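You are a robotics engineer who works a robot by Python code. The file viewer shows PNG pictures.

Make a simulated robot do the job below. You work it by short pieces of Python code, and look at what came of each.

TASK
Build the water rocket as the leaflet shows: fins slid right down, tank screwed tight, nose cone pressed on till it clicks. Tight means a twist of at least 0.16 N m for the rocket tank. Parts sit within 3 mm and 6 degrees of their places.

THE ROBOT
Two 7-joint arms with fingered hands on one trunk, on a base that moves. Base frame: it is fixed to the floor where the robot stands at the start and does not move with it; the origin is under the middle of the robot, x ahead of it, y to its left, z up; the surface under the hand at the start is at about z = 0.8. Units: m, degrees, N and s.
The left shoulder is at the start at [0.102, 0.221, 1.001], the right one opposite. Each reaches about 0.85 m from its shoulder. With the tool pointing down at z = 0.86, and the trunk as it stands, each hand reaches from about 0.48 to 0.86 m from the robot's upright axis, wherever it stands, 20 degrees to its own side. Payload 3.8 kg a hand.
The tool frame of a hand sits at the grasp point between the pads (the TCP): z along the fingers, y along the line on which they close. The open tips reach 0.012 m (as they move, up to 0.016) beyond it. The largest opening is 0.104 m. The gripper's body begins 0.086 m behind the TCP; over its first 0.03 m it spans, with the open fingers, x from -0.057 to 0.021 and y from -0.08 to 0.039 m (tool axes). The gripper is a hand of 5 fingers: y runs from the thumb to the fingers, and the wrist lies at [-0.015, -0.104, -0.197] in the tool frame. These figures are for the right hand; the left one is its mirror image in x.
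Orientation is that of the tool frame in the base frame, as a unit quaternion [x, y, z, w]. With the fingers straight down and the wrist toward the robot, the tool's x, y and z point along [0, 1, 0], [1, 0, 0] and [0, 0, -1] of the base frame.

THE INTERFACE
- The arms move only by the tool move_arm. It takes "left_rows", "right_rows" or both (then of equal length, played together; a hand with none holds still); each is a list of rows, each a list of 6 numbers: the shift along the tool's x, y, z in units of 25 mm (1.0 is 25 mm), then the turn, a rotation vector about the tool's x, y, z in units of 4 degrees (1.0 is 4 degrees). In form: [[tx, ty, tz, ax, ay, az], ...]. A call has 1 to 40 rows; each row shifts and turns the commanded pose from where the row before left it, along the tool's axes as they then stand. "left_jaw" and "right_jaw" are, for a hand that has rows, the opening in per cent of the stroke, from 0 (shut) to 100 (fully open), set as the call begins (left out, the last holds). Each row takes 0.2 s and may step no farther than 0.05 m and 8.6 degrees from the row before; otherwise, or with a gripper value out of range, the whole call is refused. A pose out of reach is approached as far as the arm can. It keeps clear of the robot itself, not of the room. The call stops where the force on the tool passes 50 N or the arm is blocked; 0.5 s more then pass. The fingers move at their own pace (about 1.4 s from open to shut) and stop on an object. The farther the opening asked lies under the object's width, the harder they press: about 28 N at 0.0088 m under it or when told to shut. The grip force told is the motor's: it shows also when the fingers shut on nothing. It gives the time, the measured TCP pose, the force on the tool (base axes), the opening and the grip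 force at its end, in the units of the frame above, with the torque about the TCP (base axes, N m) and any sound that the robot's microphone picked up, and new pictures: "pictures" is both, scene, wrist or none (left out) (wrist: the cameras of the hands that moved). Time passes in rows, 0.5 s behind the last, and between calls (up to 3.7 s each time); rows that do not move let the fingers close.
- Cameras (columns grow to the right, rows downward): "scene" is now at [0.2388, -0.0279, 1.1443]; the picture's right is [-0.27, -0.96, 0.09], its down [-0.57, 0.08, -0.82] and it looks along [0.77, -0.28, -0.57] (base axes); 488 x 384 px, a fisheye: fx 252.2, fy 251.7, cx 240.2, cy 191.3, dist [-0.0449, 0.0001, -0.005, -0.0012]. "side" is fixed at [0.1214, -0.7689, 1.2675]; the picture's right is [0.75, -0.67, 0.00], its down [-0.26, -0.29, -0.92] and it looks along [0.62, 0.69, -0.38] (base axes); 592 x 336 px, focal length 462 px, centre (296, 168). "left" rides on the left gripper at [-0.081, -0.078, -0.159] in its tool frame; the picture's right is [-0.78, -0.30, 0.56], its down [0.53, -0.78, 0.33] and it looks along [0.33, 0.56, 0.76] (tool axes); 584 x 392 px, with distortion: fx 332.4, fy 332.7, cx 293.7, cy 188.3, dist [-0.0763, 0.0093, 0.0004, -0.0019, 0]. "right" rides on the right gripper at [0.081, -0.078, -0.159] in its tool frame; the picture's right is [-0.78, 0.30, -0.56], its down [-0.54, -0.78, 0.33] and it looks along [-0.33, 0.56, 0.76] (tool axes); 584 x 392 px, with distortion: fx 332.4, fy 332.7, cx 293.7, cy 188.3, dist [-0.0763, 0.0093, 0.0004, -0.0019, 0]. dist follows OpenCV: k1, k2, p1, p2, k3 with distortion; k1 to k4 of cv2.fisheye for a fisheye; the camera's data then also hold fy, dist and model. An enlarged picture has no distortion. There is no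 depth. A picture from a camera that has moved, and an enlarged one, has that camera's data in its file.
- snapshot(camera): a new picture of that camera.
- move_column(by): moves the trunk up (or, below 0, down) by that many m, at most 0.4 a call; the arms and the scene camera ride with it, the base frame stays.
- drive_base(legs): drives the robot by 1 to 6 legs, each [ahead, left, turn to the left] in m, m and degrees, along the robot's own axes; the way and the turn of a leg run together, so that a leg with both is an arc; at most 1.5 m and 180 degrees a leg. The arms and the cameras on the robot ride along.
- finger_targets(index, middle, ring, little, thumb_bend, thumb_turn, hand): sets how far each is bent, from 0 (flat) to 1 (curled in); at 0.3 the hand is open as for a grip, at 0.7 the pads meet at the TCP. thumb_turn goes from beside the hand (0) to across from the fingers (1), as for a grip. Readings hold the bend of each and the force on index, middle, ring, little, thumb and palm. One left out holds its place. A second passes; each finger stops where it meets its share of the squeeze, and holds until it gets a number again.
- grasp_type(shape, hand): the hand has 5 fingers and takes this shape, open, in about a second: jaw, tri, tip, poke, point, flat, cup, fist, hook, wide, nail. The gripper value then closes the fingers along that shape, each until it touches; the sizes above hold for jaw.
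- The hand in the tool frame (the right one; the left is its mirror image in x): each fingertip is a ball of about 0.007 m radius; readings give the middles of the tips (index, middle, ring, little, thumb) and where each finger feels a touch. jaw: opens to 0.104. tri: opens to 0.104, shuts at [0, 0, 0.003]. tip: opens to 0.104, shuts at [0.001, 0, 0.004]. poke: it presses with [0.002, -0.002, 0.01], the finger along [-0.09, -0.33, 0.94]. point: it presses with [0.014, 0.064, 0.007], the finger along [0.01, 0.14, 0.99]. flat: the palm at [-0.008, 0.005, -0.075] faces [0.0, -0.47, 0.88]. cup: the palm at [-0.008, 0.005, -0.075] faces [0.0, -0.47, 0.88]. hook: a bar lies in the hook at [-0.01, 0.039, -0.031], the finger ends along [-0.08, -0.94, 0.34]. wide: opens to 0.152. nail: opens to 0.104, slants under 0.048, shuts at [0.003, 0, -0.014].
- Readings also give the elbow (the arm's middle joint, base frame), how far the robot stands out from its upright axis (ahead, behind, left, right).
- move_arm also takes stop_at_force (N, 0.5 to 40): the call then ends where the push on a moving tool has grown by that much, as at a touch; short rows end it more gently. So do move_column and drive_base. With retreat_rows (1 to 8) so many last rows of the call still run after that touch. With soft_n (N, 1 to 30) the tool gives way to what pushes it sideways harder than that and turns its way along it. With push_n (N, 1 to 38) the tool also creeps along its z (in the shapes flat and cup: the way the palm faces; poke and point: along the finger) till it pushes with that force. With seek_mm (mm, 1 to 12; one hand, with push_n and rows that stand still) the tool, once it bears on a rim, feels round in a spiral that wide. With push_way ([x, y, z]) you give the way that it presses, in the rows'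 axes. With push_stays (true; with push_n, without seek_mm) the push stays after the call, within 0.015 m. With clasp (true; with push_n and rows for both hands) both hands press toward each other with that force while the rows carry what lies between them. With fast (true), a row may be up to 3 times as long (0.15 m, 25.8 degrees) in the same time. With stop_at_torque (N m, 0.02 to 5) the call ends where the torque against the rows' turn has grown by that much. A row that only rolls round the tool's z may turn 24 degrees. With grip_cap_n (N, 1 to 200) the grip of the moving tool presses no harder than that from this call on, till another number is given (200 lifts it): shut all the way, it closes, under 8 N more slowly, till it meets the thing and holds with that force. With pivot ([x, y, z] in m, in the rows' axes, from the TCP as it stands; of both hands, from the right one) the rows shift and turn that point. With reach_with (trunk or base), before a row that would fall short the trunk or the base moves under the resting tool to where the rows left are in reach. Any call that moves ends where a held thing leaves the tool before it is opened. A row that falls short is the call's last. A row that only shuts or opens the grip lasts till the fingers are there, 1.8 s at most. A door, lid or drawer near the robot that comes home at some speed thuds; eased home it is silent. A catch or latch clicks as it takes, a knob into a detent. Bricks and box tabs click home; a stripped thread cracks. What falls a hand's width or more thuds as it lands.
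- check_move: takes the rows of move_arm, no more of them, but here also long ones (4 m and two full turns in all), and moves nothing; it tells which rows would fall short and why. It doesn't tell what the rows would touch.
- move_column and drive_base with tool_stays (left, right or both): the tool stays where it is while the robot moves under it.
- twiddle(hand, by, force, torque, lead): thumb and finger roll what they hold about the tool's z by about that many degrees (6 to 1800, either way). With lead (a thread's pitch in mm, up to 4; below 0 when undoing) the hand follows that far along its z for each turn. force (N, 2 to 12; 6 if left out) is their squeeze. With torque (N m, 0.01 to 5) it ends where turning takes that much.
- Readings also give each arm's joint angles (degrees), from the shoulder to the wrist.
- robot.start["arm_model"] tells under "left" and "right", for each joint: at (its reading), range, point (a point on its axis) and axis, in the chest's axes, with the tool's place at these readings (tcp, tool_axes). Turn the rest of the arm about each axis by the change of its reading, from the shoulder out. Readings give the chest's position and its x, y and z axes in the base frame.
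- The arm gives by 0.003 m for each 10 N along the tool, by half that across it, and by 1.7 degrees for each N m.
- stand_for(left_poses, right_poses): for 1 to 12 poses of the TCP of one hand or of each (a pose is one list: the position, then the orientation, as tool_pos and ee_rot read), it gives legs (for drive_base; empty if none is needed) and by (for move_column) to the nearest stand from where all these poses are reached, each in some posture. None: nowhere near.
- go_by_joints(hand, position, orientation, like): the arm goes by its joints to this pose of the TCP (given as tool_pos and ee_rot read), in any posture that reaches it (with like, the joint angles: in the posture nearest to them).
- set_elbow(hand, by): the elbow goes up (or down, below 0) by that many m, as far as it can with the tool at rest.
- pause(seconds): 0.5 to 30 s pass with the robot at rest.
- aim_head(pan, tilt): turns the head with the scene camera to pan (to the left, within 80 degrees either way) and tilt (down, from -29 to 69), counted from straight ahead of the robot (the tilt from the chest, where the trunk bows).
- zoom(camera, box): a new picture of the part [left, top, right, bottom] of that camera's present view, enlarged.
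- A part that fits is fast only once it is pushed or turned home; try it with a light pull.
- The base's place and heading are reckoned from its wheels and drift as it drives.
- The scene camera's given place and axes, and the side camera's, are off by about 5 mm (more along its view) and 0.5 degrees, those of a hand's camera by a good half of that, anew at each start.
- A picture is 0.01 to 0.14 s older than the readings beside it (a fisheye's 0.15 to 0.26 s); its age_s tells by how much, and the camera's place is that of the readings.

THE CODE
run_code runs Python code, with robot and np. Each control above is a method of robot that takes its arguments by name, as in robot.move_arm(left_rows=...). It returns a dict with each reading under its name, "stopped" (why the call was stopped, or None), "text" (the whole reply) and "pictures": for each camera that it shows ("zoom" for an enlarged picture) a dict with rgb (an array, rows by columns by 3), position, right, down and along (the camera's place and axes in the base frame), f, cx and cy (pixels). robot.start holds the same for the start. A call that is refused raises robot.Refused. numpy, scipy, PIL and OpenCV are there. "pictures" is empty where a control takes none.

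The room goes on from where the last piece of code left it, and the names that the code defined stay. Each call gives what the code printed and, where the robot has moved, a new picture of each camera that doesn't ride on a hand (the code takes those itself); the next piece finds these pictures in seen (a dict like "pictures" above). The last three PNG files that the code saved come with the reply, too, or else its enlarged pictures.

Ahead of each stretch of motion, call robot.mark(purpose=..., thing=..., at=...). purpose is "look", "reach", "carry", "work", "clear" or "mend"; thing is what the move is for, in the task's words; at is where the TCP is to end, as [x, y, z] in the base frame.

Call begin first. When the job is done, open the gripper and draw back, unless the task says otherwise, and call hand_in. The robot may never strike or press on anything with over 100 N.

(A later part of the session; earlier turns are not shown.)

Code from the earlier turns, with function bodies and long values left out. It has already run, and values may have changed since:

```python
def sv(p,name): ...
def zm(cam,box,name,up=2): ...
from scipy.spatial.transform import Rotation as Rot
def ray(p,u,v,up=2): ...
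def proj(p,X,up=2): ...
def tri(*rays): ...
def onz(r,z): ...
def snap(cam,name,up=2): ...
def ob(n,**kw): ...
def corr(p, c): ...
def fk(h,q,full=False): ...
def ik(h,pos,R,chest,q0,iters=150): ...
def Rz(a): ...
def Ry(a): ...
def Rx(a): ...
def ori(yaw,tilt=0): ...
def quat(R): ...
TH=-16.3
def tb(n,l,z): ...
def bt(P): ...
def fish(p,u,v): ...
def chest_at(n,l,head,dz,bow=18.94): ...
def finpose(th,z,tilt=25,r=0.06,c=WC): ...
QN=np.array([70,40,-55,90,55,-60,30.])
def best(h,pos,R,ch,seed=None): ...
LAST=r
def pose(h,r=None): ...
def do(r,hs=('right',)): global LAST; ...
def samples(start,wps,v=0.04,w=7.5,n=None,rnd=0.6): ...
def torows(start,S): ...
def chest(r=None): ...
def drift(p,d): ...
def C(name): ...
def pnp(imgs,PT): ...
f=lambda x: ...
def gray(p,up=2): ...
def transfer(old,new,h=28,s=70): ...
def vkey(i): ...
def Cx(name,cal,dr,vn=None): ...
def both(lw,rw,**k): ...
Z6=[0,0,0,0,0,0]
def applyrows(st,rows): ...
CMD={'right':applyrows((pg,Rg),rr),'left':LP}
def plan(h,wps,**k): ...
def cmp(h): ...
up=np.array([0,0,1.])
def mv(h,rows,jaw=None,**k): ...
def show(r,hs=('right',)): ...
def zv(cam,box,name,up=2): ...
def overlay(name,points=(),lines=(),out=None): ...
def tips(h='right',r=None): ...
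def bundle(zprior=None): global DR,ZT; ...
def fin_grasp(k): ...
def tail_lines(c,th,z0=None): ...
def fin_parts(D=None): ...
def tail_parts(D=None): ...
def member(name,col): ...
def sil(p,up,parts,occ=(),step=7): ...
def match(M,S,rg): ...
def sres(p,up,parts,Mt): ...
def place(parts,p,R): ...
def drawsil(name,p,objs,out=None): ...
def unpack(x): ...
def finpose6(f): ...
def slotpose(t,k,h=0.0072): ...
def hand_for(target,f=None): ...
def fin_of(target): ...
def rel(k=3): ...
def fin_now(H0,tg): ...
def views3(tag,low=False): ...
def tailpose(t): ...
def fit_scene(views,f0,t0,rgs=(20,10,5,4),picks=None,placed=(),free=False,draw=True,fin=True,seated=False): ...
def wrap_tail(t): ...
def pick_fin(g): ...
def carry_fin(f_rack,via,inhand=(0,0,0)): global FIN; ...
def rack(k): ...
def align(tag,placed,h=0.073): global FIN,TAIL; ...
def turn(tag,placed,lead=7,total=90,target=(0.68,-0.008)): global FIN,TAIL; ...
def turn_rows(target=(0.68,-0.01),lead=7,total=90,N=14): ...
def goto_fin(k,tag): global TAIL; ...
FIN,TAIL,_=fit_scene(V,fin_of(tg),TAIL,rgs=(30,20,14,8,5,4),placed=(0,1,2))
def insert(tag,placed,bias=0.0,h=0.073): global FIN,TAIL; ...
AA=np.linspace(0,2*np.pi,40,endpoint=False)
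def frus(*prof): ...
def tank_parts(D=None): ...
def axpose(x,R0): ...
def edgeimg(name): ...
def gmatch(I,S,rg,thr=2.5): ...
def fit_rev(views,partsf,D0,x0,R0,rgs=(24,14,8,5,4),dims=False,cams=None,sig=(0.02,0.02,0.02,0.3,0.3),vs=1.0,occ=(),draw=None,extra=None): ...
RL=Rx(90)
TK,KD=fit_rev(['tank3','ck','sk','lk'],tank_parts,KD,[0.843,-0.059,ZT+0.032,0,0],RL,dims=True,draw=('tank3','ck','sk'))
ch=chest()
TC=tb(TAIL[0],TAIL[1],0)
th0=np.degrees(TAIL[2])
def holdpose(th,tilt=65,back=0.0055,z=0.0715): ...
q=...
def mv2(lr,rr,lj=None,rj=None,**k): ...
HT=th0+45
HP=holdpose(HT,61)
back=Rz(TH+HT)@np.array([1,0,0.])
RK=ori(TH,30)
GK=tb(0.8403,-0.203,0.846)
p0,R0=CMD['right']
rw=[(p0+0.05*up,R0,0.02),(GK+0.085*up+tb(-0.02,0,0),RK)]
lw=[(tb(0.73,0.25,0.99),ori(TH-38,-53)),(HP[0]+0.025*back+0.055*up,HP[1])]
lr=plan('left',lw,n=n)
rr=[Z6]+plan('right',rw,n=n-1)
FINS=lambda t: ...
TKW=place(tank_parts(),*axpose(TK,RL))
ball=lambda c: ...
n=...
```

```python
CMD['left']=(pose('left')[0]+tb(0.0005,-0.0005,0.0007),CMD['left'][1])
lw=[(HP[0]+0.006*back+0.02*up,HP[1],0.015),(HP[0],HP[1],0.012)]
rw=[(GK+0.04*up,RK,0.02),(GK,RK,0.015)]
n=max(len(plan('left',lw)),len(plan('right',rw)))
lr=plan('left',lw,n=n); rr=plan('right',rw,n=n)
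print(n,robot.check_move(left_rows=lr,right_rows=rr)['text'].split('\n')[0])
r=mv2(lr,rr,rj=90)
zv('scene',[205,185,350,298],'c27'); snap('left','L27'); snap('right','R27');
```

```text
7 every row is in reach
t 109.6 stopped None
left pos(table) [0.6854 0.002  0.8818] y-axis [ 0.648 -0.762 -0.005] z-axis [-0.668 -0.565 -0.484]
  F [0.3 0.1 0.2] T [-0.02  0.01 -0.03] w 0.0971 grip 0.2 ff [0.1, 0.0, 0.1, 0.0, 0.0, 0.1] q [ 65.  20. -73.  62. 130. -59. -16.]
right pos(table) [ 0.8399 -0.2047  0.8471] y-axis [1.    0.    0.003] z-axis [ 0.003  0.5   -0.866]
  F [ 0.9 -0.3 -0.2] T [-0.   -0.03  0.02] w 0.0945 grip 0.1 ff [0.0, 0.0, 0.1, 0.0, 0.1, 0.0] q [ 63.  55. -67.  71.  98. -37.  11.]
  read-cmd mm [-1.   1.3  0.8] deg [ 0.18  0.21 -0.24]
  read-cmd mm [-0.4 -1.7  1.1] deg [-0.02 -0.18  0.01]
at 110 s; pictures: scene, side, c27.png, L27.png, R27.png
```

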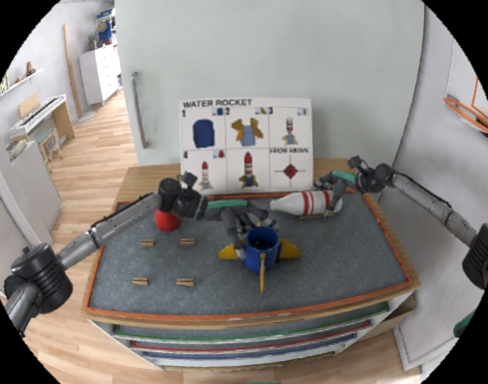

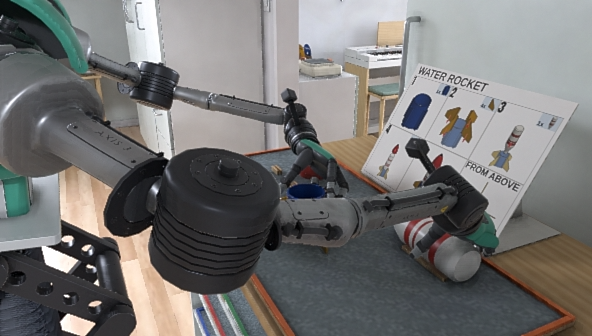

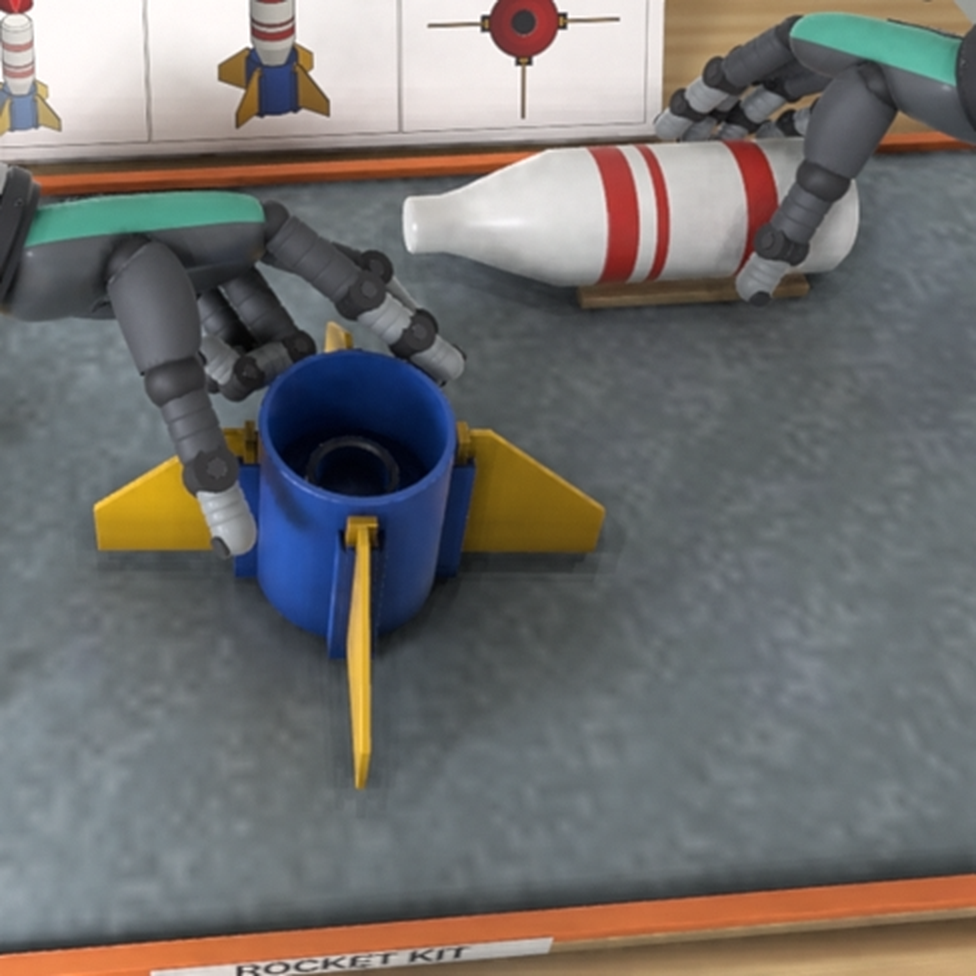

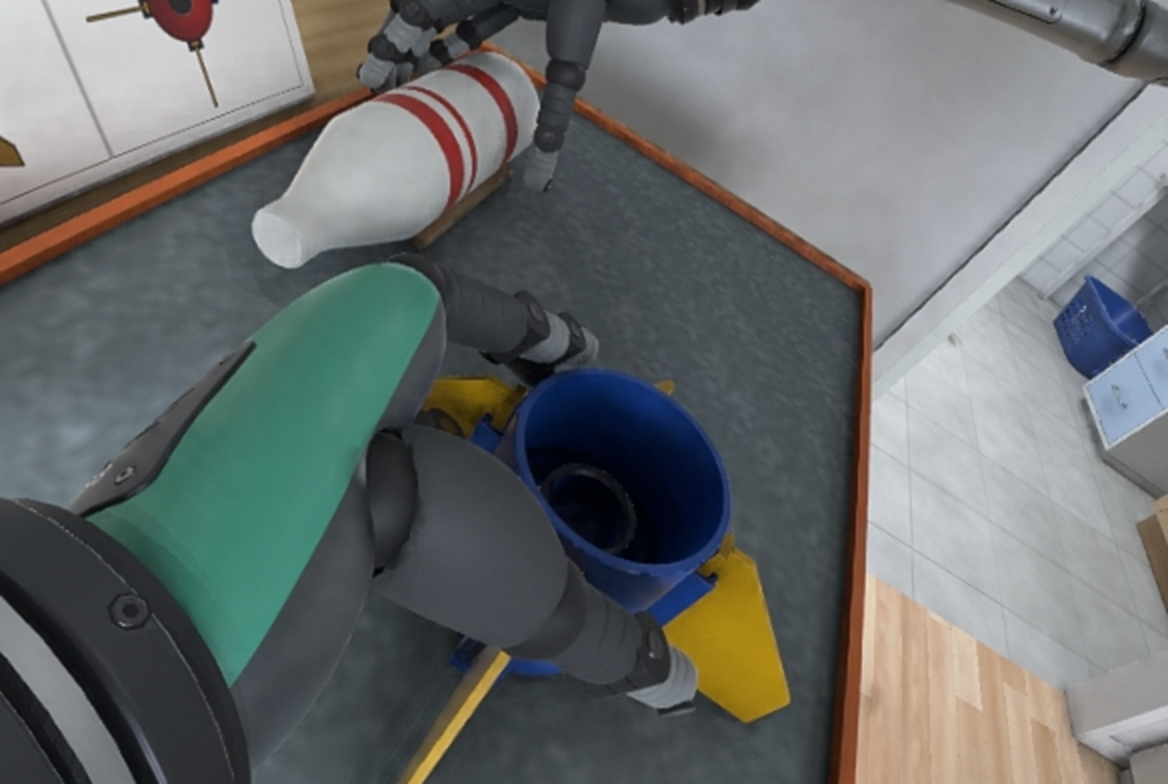

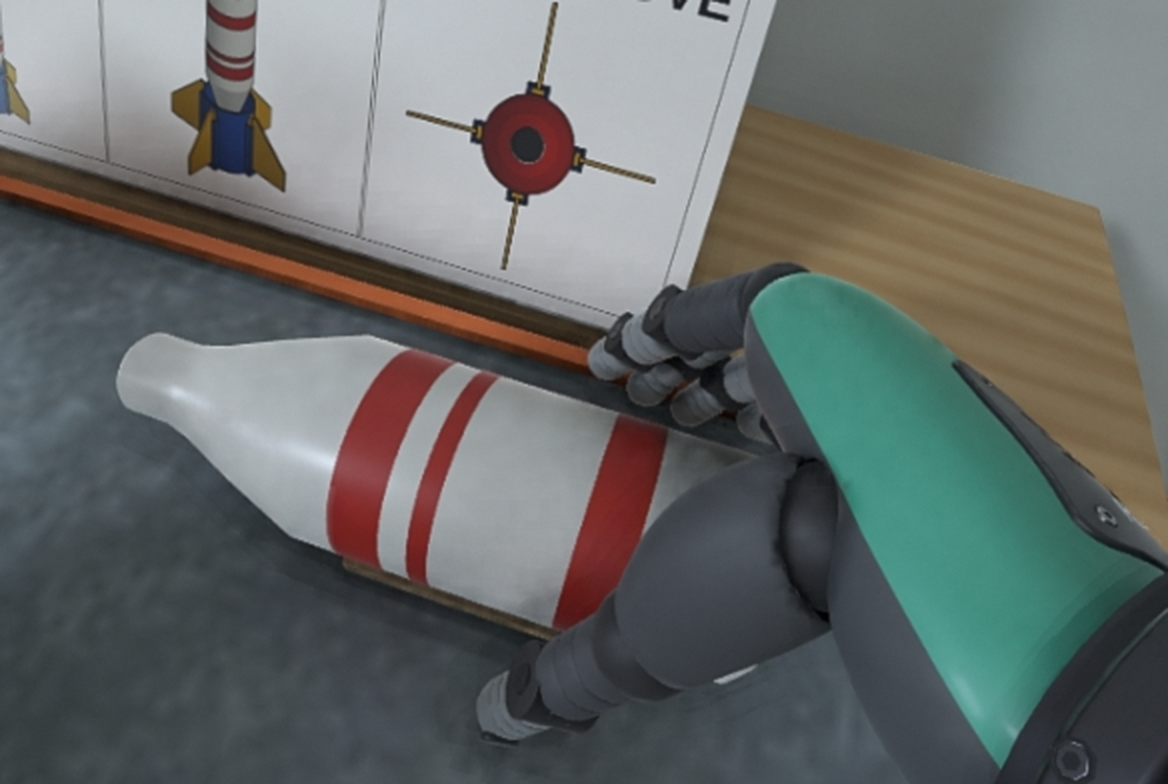

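```python
r=mv2([Z6]*5,[Z6]*5,lj=0,rj=0,grip_cap_n=16); print(r['left_fingertips']); print(r['right_fingertips'])
zv('scene',[205,185,350,298],'c28'); zv('left',[220,160,410,370],'l28'); zv('right',[45,140,400,340],'r28')
T28=TAIL.copy()
_,TAIL,_=fit_scene(['c28','l28'],FIN,TAIL,rgs=(16,10,6,4),fin=False,placed=(0,1,2,3),free=True)
drawsil('r28',C('r28'),[(TKW,(0,255,0))])
```

```text
t 112.5 stopped None
left pos(table) [0.6855 0.0021 0.8815] y-axis [ 0.648 -0.762 -0.005] z-axis [-0.668 -0.565 -0.484]
  F [-0.9 -0.1 -0.4] T [ 0.01  0.02 -0.06] w 0.0671 grip 15.7 ff [2.8, 10.8, 0.1, 0.1, 14.1, 0.1] q [ 65.  20. -73.  62. 130. -59. -16.]
right pos(table) [ 0.8396 -0.2047  0.8472] y-axis [1.    0.    0.003] z-axis [ 0.003  0.5   -0.866]
  F [-0.4 -0.3  0.8] T [ 0.01 -0.04  0.06] w 0.0574 grip 15.4 ff [7.2, 5.2, 2.5, 0.7, 16.0, 0.0] q [ 63.  55. -67.  71.  98. -37.  11.]
  read-cmd mm [-0.9  1.3  0.5] deg [ 0.18  0.21 -0.24]
  read-cmd mm [-0.7 -1.7  1.2] deg [-0.02 -0.18  0.01]
[[-0.0086, 0.0455, 0.0057], [0.0089, 0.0439, 0.0032], [0.0251, -0.0065, -0.0643], [0.0369, -0.0066, -0.0696], [-0.0011, -0.034, 0.0025]]
[[0.0063, 0.0348, 0.0041], [-0.0097, 0.0347, 0.0036], [-0.0262, 0.0331, 0.0007], [-0.0422, 0.0331, -0.0122], [0.001, -0.0393, 0.0032]]
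matches [0, 0] [47, 61] med px 0.53 view dev 0.6 tail [ 0.6818 -0.003 ] -3.54 dz,tilt 0.7 [1.3 0.9]
at 113 s; pictures: scene, side, c28.png, l28.png, r28.png
```

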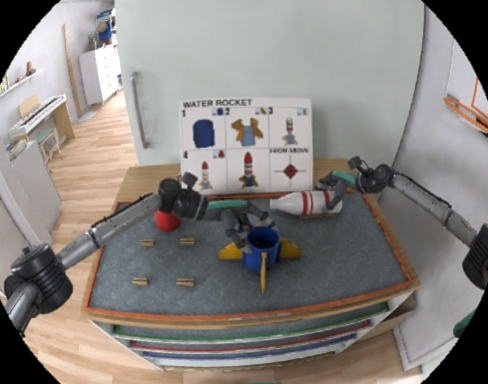

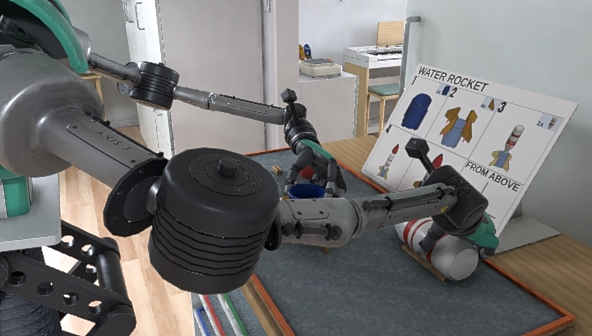

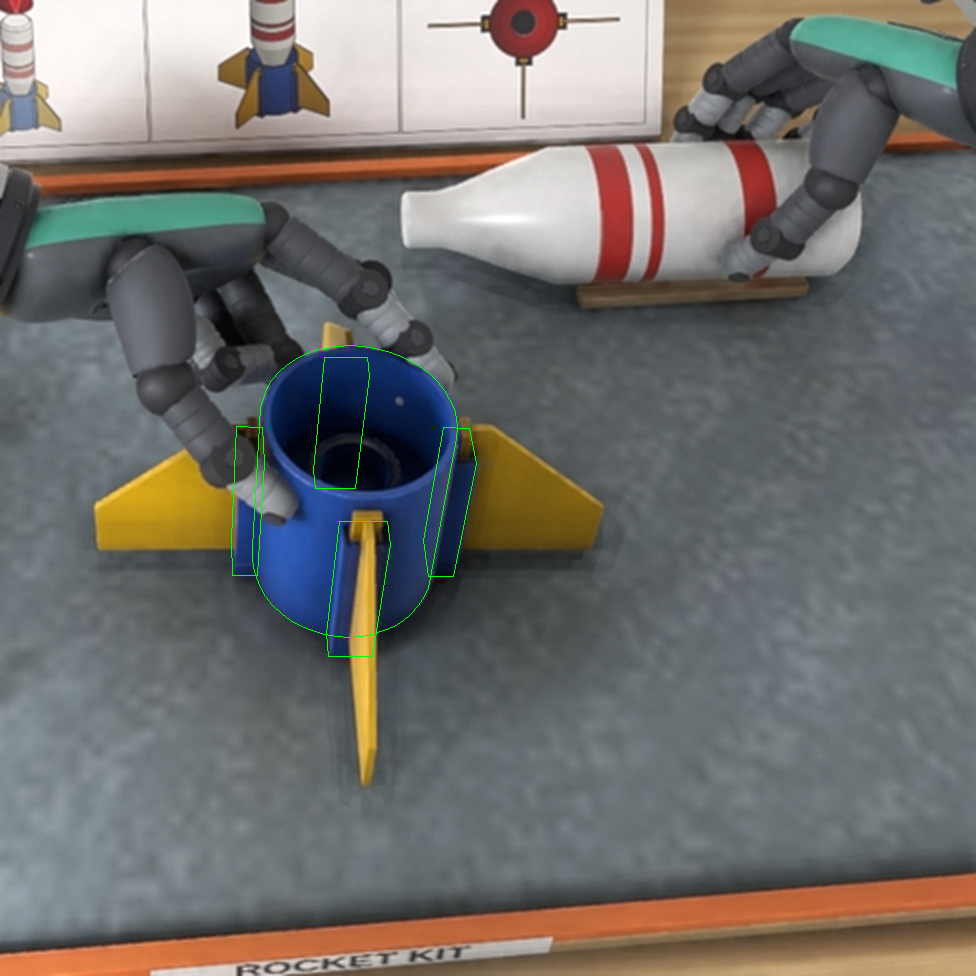

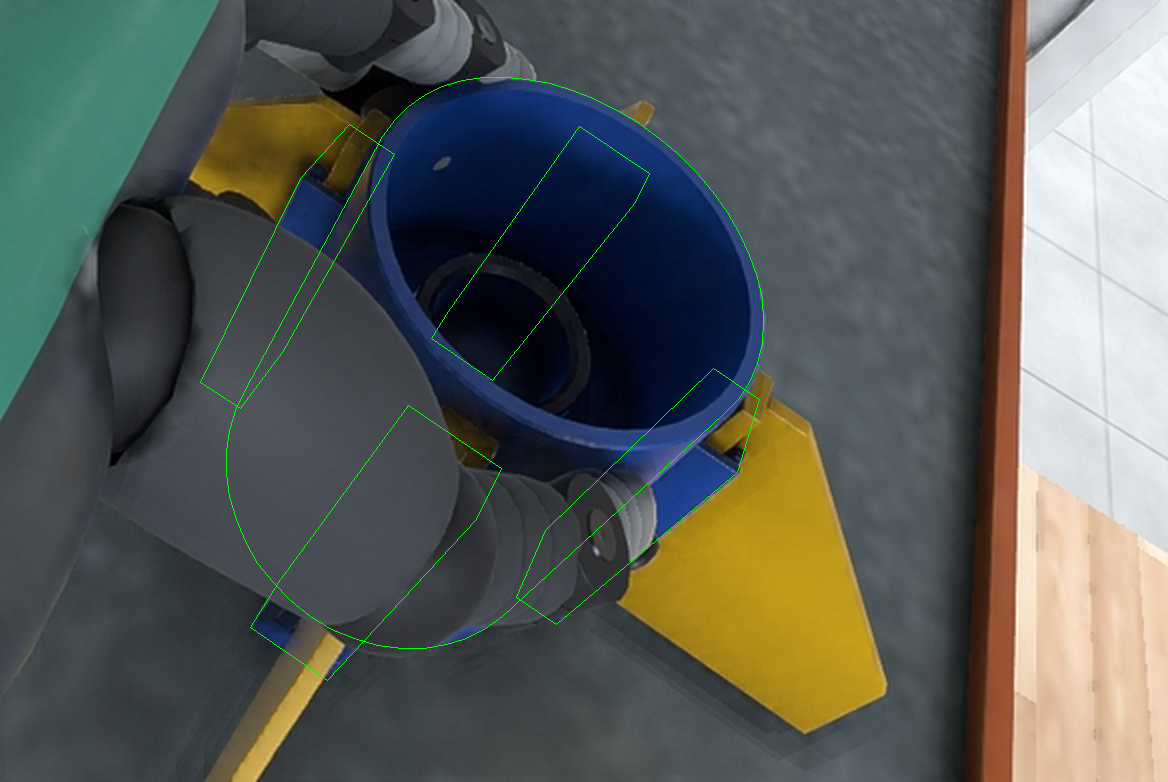

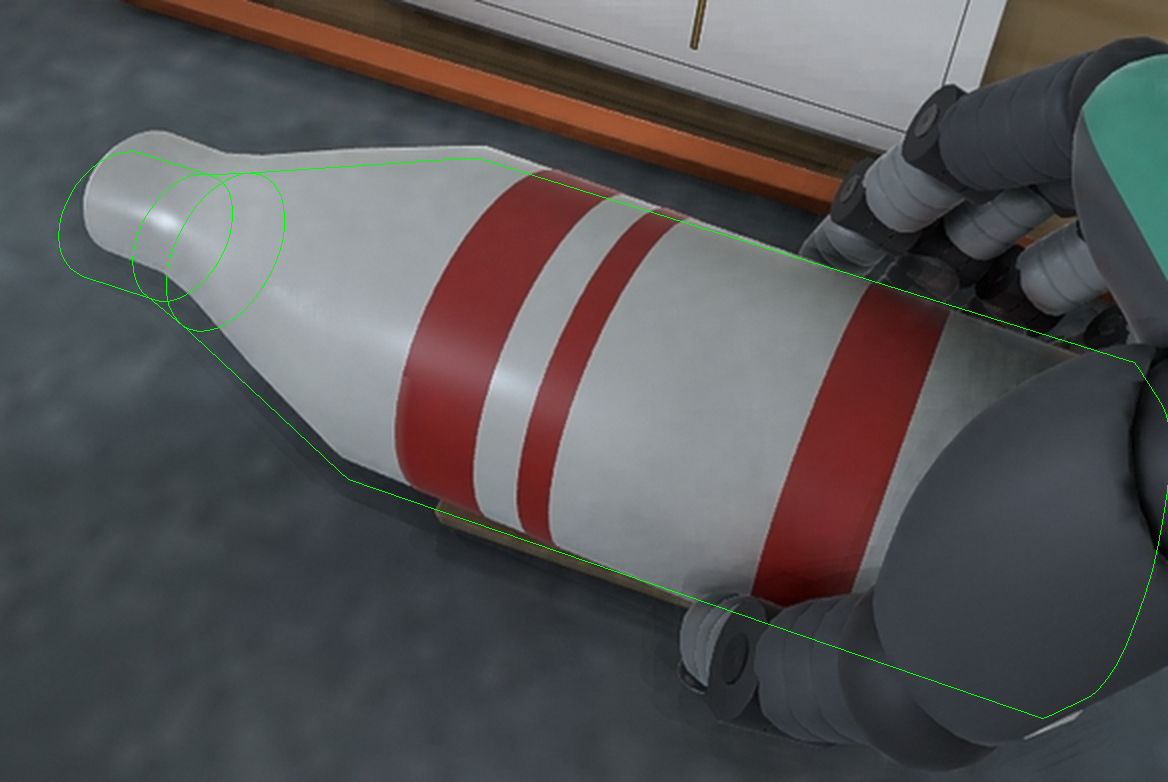

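```python
zv('scene',[264,172,348,230],'ck2'); zv('left',[115,15,290,145],'lk2')
TK2,_=fit_rev(['r28','ck2','lk2'],tank_parts,KD,TK+np.array([0.005,0,0,0,-0.04]),RL,rgs=(30,20,12,6,4),draw=('r28','ck2','lk2'))
pk,Rk=axpose(TK2,RL); p,R=CMD['right']
INH=(R.T@(pk-p),R.T@Rk[:,2]); print(INH)
def hand_tank(neck,yaw,axis=up,inh=None):
    a,d=inh or INH; R0=ori(TH+yaw,-60); w=np.cross(R0@d,axis); s_=np.linalg.norm(w)
    R=Rot.from_rotvec(w/s_*np.arcsin(s_)).as_matrix()@R0 if s_>1e-9 else R0
    return neck-R@a,R
SOCK=tb(TAIL[0]+0.001,TAIL[1]-0.001,ZT+0.0545)
HV=hand_tank(SOCK+0.045*up,158)
mid=hand_tank(tb(0.715,-0.15,0.925),140)
wps=[(p+0.035*up,R,0.015),(tb(0.80,-0.235,0.985),ori(TH+35,10)),mid,hand_tank(SOCK+0.062*up,158),(HV[0],HV[1],0.012)]
S=samples(CMD['right'],wps,w=7.5); rows=torows(CMD['right'],S); print(len(rows),np.linalg.norm(np.array(rows)[:,3:],axis=1).max()*4)
q=np.array(LAST['right_joint angles']); ch=chest()
for pp,RR in S[::2]+[S[-1]]:
    q,e,m=ik('right',pp,RR,ch,q,40)
    print('tcp',np.round(bt(pp),3),'neck',np.round(bt(pp+RR@INH[0]),3),'cam',np.round(bt(pp+RR@np.array([0.081,-0.078,-0.159])),3),round(m),np.round(q))
print(robot.check_move(right_rows=rows)['text'].split('\n')[0])
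```

```text
matches [207, 184, 203] med px 0.43 view dev 0.7 pose [ 0.8466 -0.054   0.8379] [-2.01 -3.34]
(array([0.125 , 0.0063, 0.0815]), array([-0.8465, -0.0582, -0.5293]))
31 7.349862651935412
tcp [ 0.84  -0.203  0.853] neck [ 0.847 -0.054  0.845] cam [ 0.762 -0.212  1.031] 69 [ 60.  54. -61.  71.  94. -40.  12.]
tcp [ 0.839 -0.204  0.88 ] neck [ 0.842 -0.055  0.87 ] cam [ 0.76  -0.213  1.058] 70 [ 60.  55. -56.  73.  91. -45.  13.]
tcp [ 0.826 -0.214  0.917] neck [ 0.802 -0.069  0.891] cam [ 0.743 -0.22   1.093] 61 [ 62.  56. -51.  74.  92. -54.   1.]
tcp [ 0.812 -0.226  0.955] neck [ 0.758 -0.094  0.911] cam [ 0.723 -0.229  1.128] 50 [ 66.  56. -49.  74.  93. -65. -12.]
tcp [ 0.798 -0.232  0.986] neck [ 0.722 -0.119  0.925] cam [ 0.697 -0.238  1.153] 44 [ 68.  57. -47.  76.  94. -71. -24.]
tcp [ 0.787 -0.223  0.998] neck [ 0.701 -0.127  0.922] cam [ 0.664 -0.248  1.147] 46 [ 64.  60. -43.  82.  99. -69. -37.]
tcp [ 0.776 -0.212  1.009] neck [ 0.687 -0.135  0.917] cam [ 0.638 -0.261  1.137] 47 [ 58.  62. -36.  87. 103. -68. -51.]
tcp [ 0.765 -0.202  1.02 ] neck [ 0.68  -0.144  0.912] cam [ 0.62  -0.278  1.125] 46 [ 52.  61. -29.  90. 107. -69. -65.]
tcp [ 0.755 -0.192  1.031] neck [ 0.678 -0.151  0.909] cam [ 0.612 -0.295  1.114] 42 [ 46.  59. -21.  92. 109. -73. -79.]
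tcp [ 0.744 -0.182  1.042] neck [ 0.682 -0.156  0.908] cam [ 0.612 -0.31   1.104] 36 [ 43.  56. -15.  92. 111. -79. -93.]
tcp [ 0.733 -0.171  1.052] neck [ 0.69  -0.158  0.91 ] cam [ 0.62  -0.324  1.096] 30 [  42.   54.  -11.   92.  113.  -85. -106.]
tcp [ 0.722 -0.161  1.063] neck [ 0.701 -0.157  0.915] cam [ 0.635 -0.333  1.093] 25 [  44.   52.  -11.   92.  116.  -90. -118.]
tcp [ 0.711 -0.144  1.073] neck [ 0.711 -0.143  0.923] cam [ 0.655 -0.329  1.094] 21 [  46.   51.  -13.   92.  118.  -94. -129.]
tcp [ 0.695 -0.076  1.074] neck [ 0.698 -0.075  0.925] cam [ 0.67  -0.268  1.094] 20 [  51.   46.  -21.   94.  119.  -95. -130.]
tcp [ 0.681 -0.012  1.07 ] neck [ 0.684 -0.01   0.921] cam [ 0.683 -0.206  1.09 ] 21 [  56.   40.  -28.   95.  119.  -94. -130.]
tcp [ 0.68  -0.006  1.057] neck [ 0.683 -0.004  0.907] cam [ 0.684 -0.199  1.077] 21 [  55.   40.  -29.   95.  118.  -94. -132.]
tcp [ 0.68  -0.006  1.057] neck [ 0.683 -0.004  0.907] cam [ 0.684 -0.199  1.077] 21 [  55.   40.  -29.   95.  118.  -94. -132.]
every row is in reach
at 113 s; pictures: scene, side, r28.png, ck2.png, lk2.png
```

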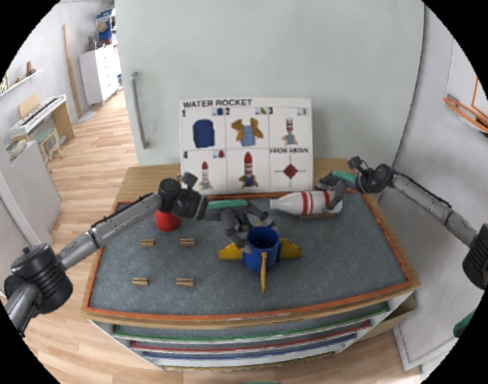

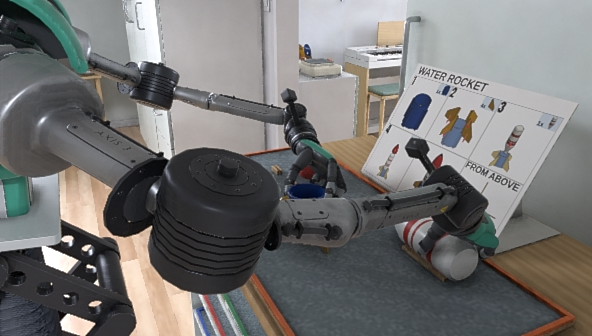

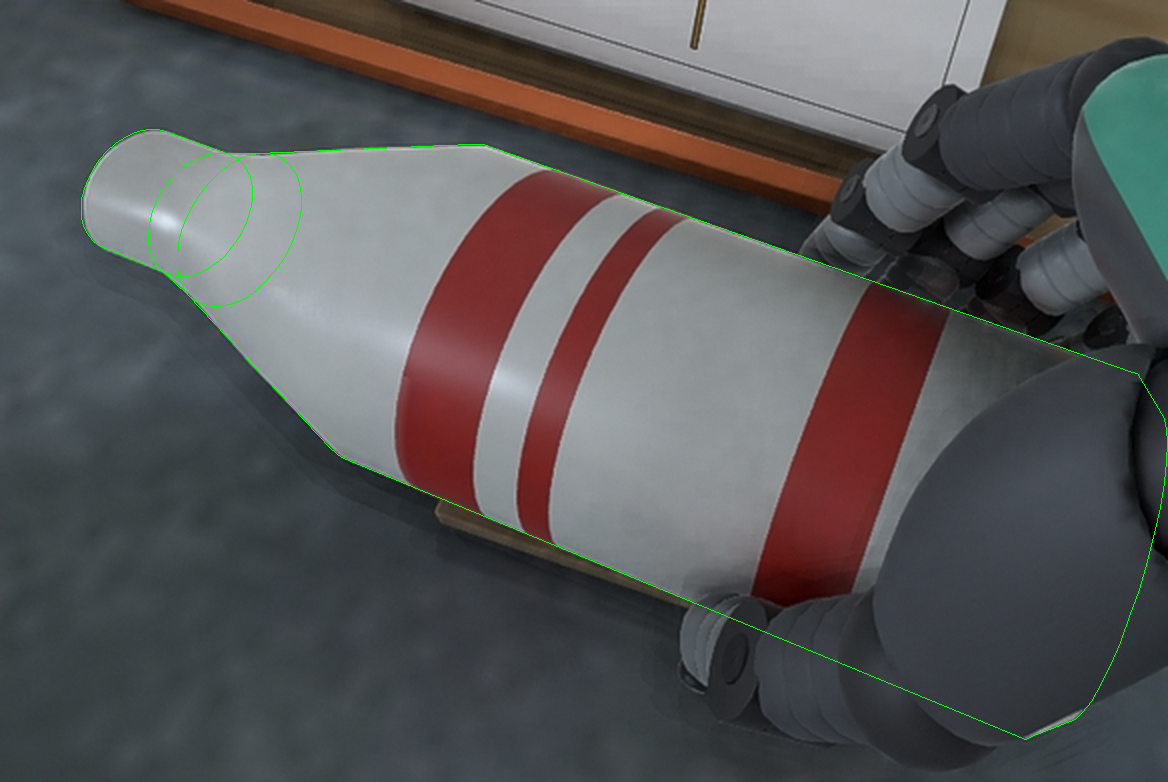

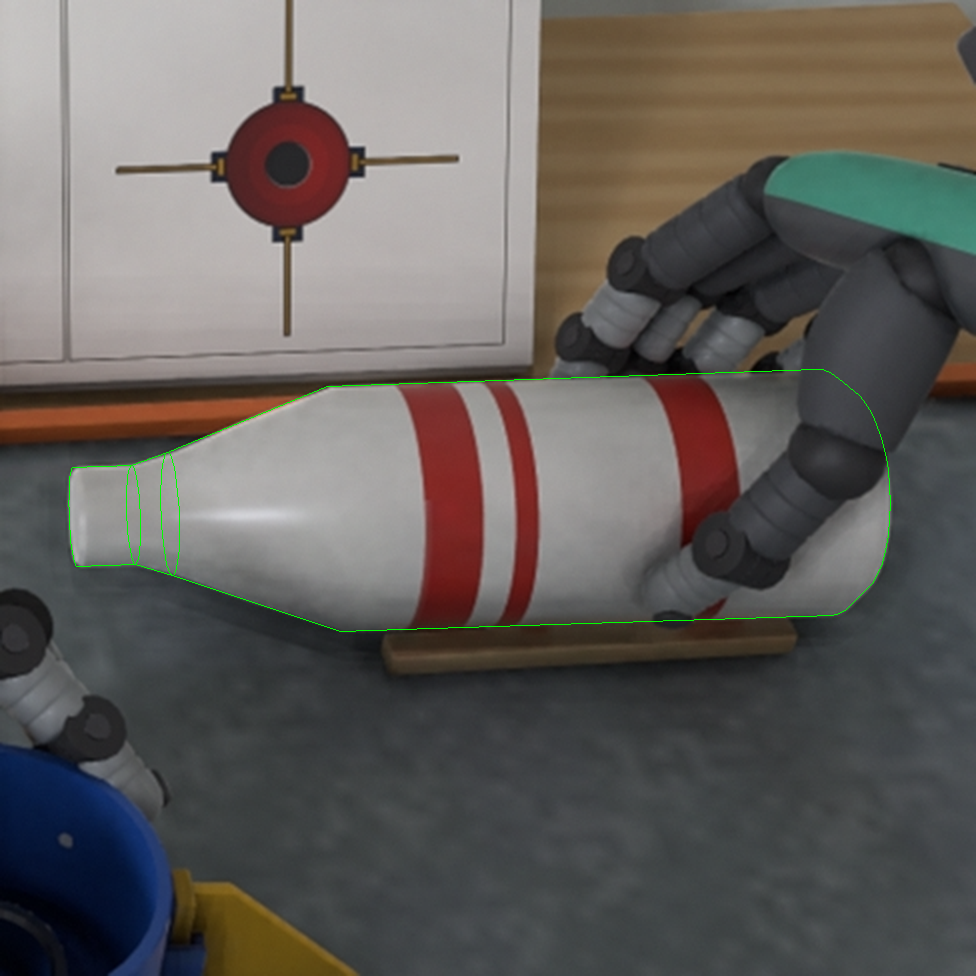

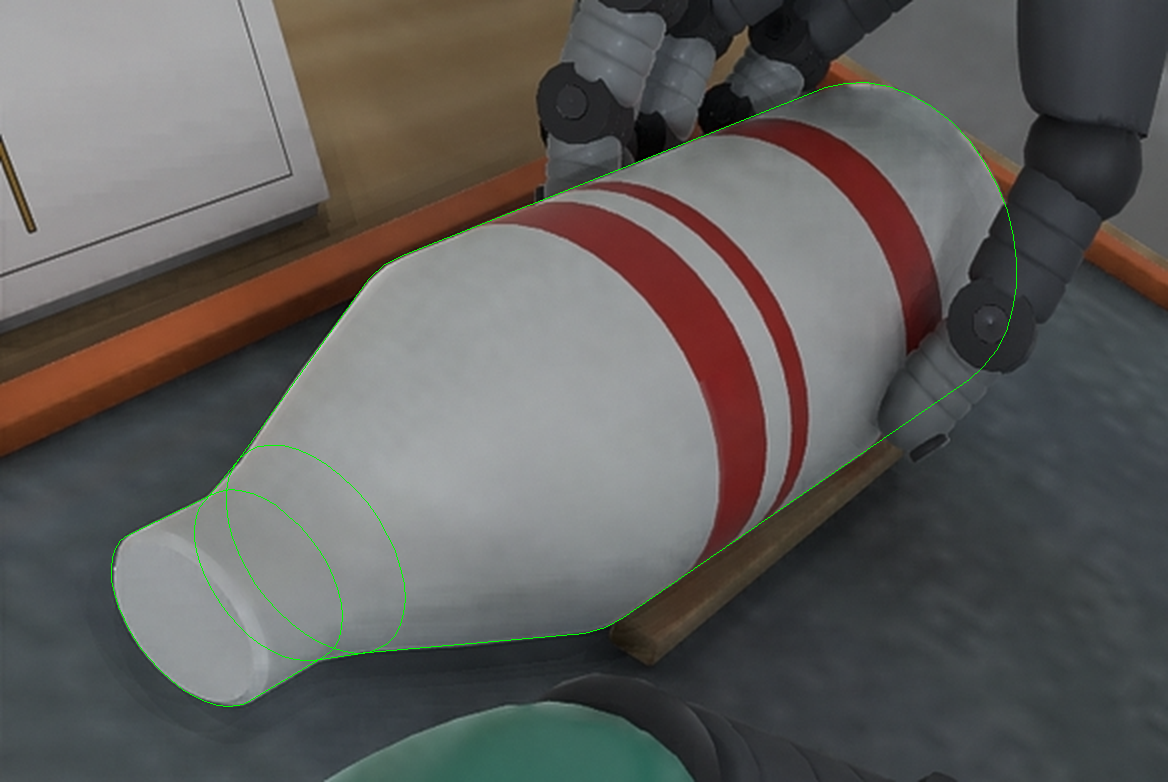

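```python
robot.mark(purpose='carry',thing='rocket tank',at=list(HV[0]))
r=mv('right',rows+[Z6]); print(r['right_fingertips'],r['left_wrist_force'],r['left_finger forces'])
snap('left','L29'); snap('right','R29'); snap('scene','S29');
```

```text
t 119.0 stopped None
right pos(table) [ 0.6786 -0.0054  1.0572] y-axis [-0.926  0.373 -0.058] z-axis [ 0.346  0.776 -0.527]
  F [ 0.2  0.4 -1.5] T [0.   0.02 0.01] w 0.057 grip 15.7 ff [6.9, 5.6, 2.8, 0.8, 16.0, 0.1] q [  67.   51.  -49.   95.  131.  -83. -138.]
  read-cmd mm [-0.9  0.4  0.4] deg [ 0.13 -0.05 -0.01]
[[0.0063, 0.0348, 0.0041], [-0.0097, 0.0347, 0.0036], [-0.0275, 0.0335, -0.0005], [-0.0417, 0.0316, -0.0116], [0.001, -0.0393, 0.0032]] [-0.1, 1.1, -0.2] [2.1, 11.2, 0.0, 0.0, 13.4, 0.0]
at 119 s; pictures: scene, side, L29.png, R29.png, S29.png
```

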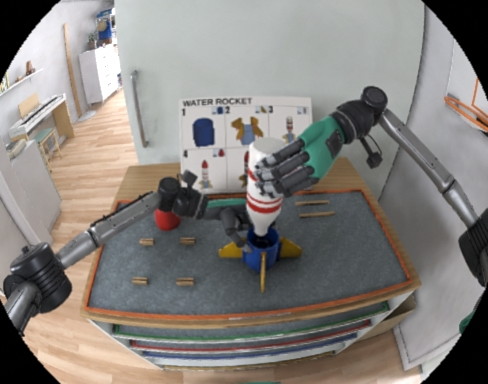

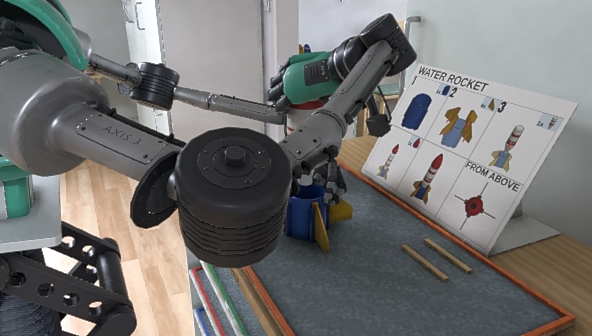

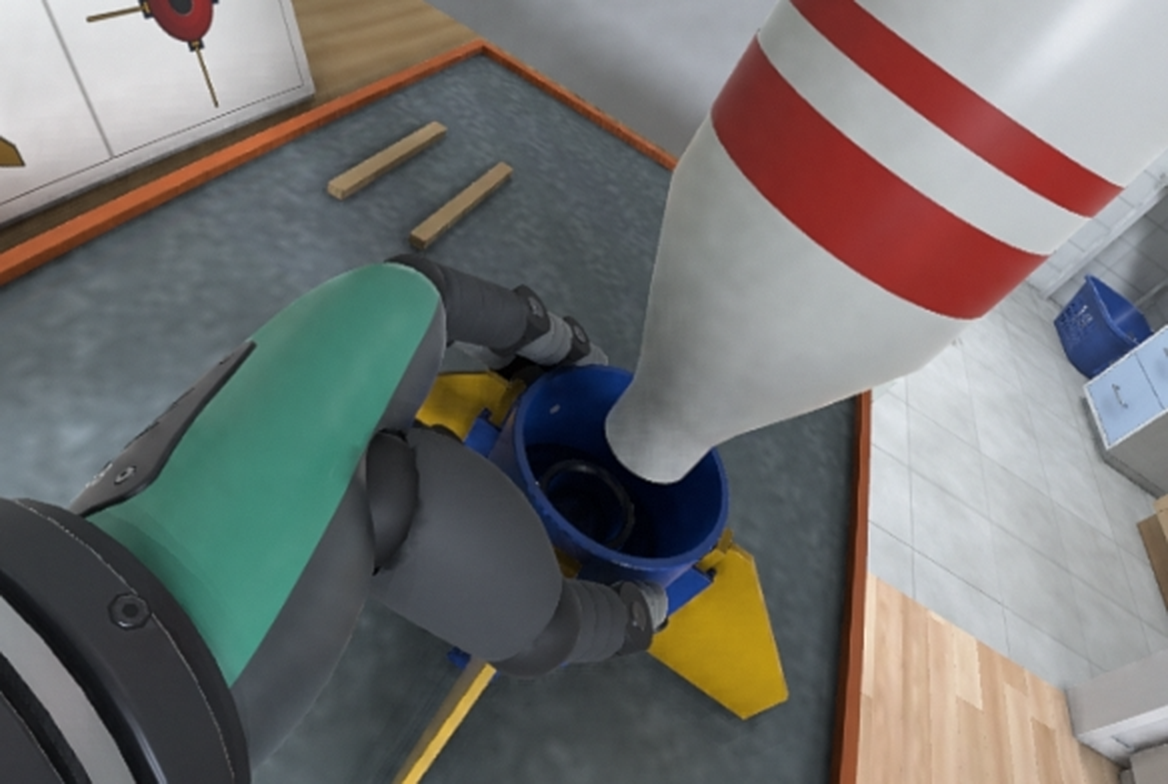

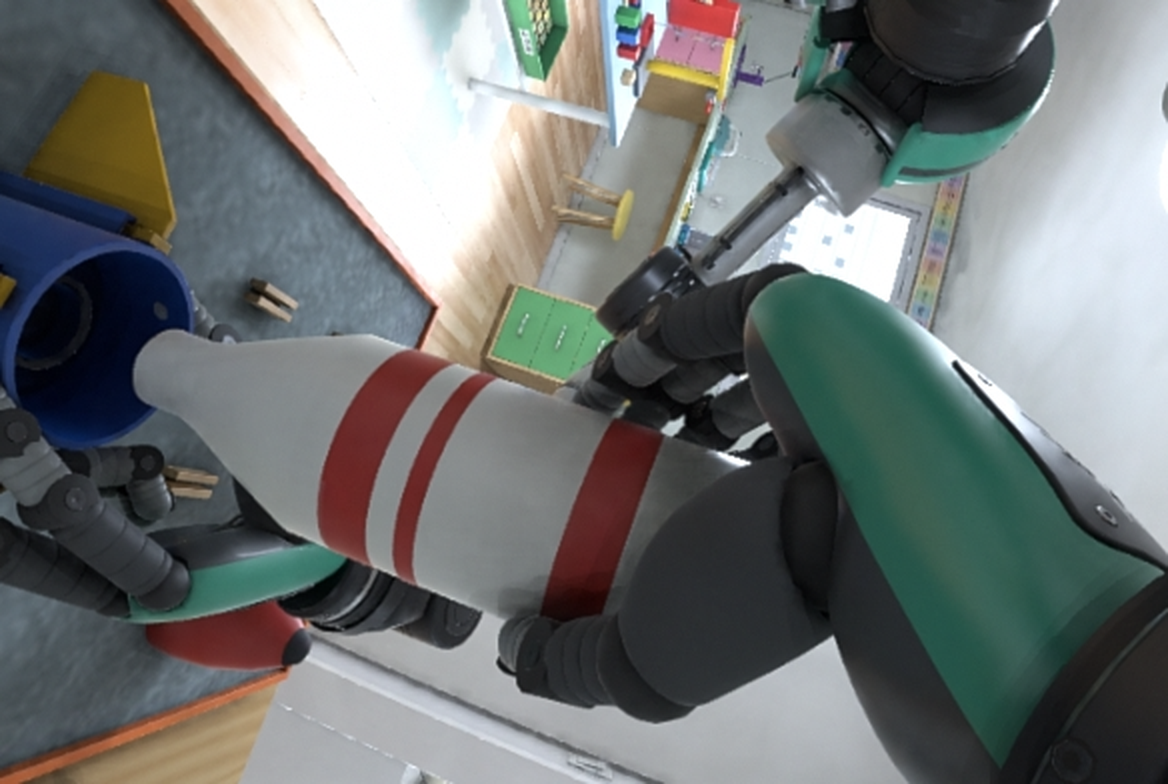

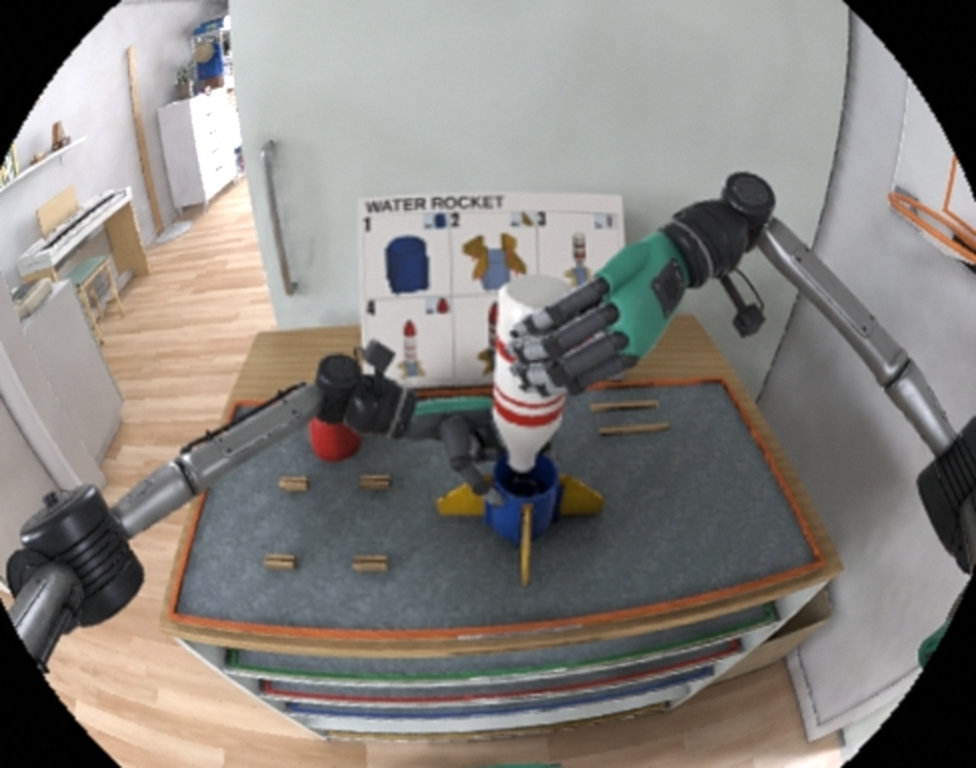

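```python
def ring(t,rr,h):
    p,R=tailpose(t); return [p+np.array([[rr*np.cos(a),rr*np.sin(a),h] for a in AA])@R.T]
def tank_now():
    p,R=CMD['right']; d=bt(R@INH[1]); return np.r_[bt(p+R@INH[0]),-d[1],d[0]]
def look_tank(tag,x0,rgs=(24,14,8,5,4),boxes=None):
    global TAIL
    b=boxes or {'scene':[215,130,320,298],'left':[235,40,540,370],'right':[0,90,300,290],'side':[250,170,360,260]}
    V=[c[0]+tag if c!='scene' else 'c'+tag for c in b]
    for v,c in zip(V,b): zv(c,b[c],v)
    _,TAIL,P=fit_scene(V,FIN,TAIL,rgs=(14,8,5,4),fin=False,placed=(0,1,2,3),free=True,draw=False)
    ex=[(place(tail_parts(),*tailpose(TAIL)),(255,255,0)),(ring(TAIL,0.0171,0.0545),(255,0,255))]
    x,_=fit_rev(V[:3],tank_parts,KD,x0,np.eye(3),rgs=rgs,cams=P[:3],vs=0.3,extra=ex)
    pt,Rt=tailpose(TAIL); pk,Rk=axpose(x,np.eye(3))
    print('neck in tail frame mm',np.round(1000*Rt.T@(pk-pt),1),'axis tilt vs tail deg',np.round(np.degrees(Rt.T@Rk[:,2])[:2],1),'vs vertical',np.round(np.degrees(bt(Rk[:,2]))[:2],1))
    return x
TK3=look_tank('29',tank_now())
```

```text
matches [0, 0, 0, 0] [42, 20, 39, 32] med px 0.47 view dev 0.9 tail [ 0.6843 -0.0041] -4.1 dz,tilt -0.0 [ 0.6 -0.1]
matches [88, 139, 164] med px 0.77 view dev 1.5 pose [0.6835 0.0025 0.9088] [ 1.18 -0.37]
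neck in tail frame mm [ -1.2   7.7 100.8] axis tilt vs tail deg [-0.2 -0.6] vs vertical [-0.4 -1.2]
at 119 s; pictures: c29.png, l29.png, r29.png
```

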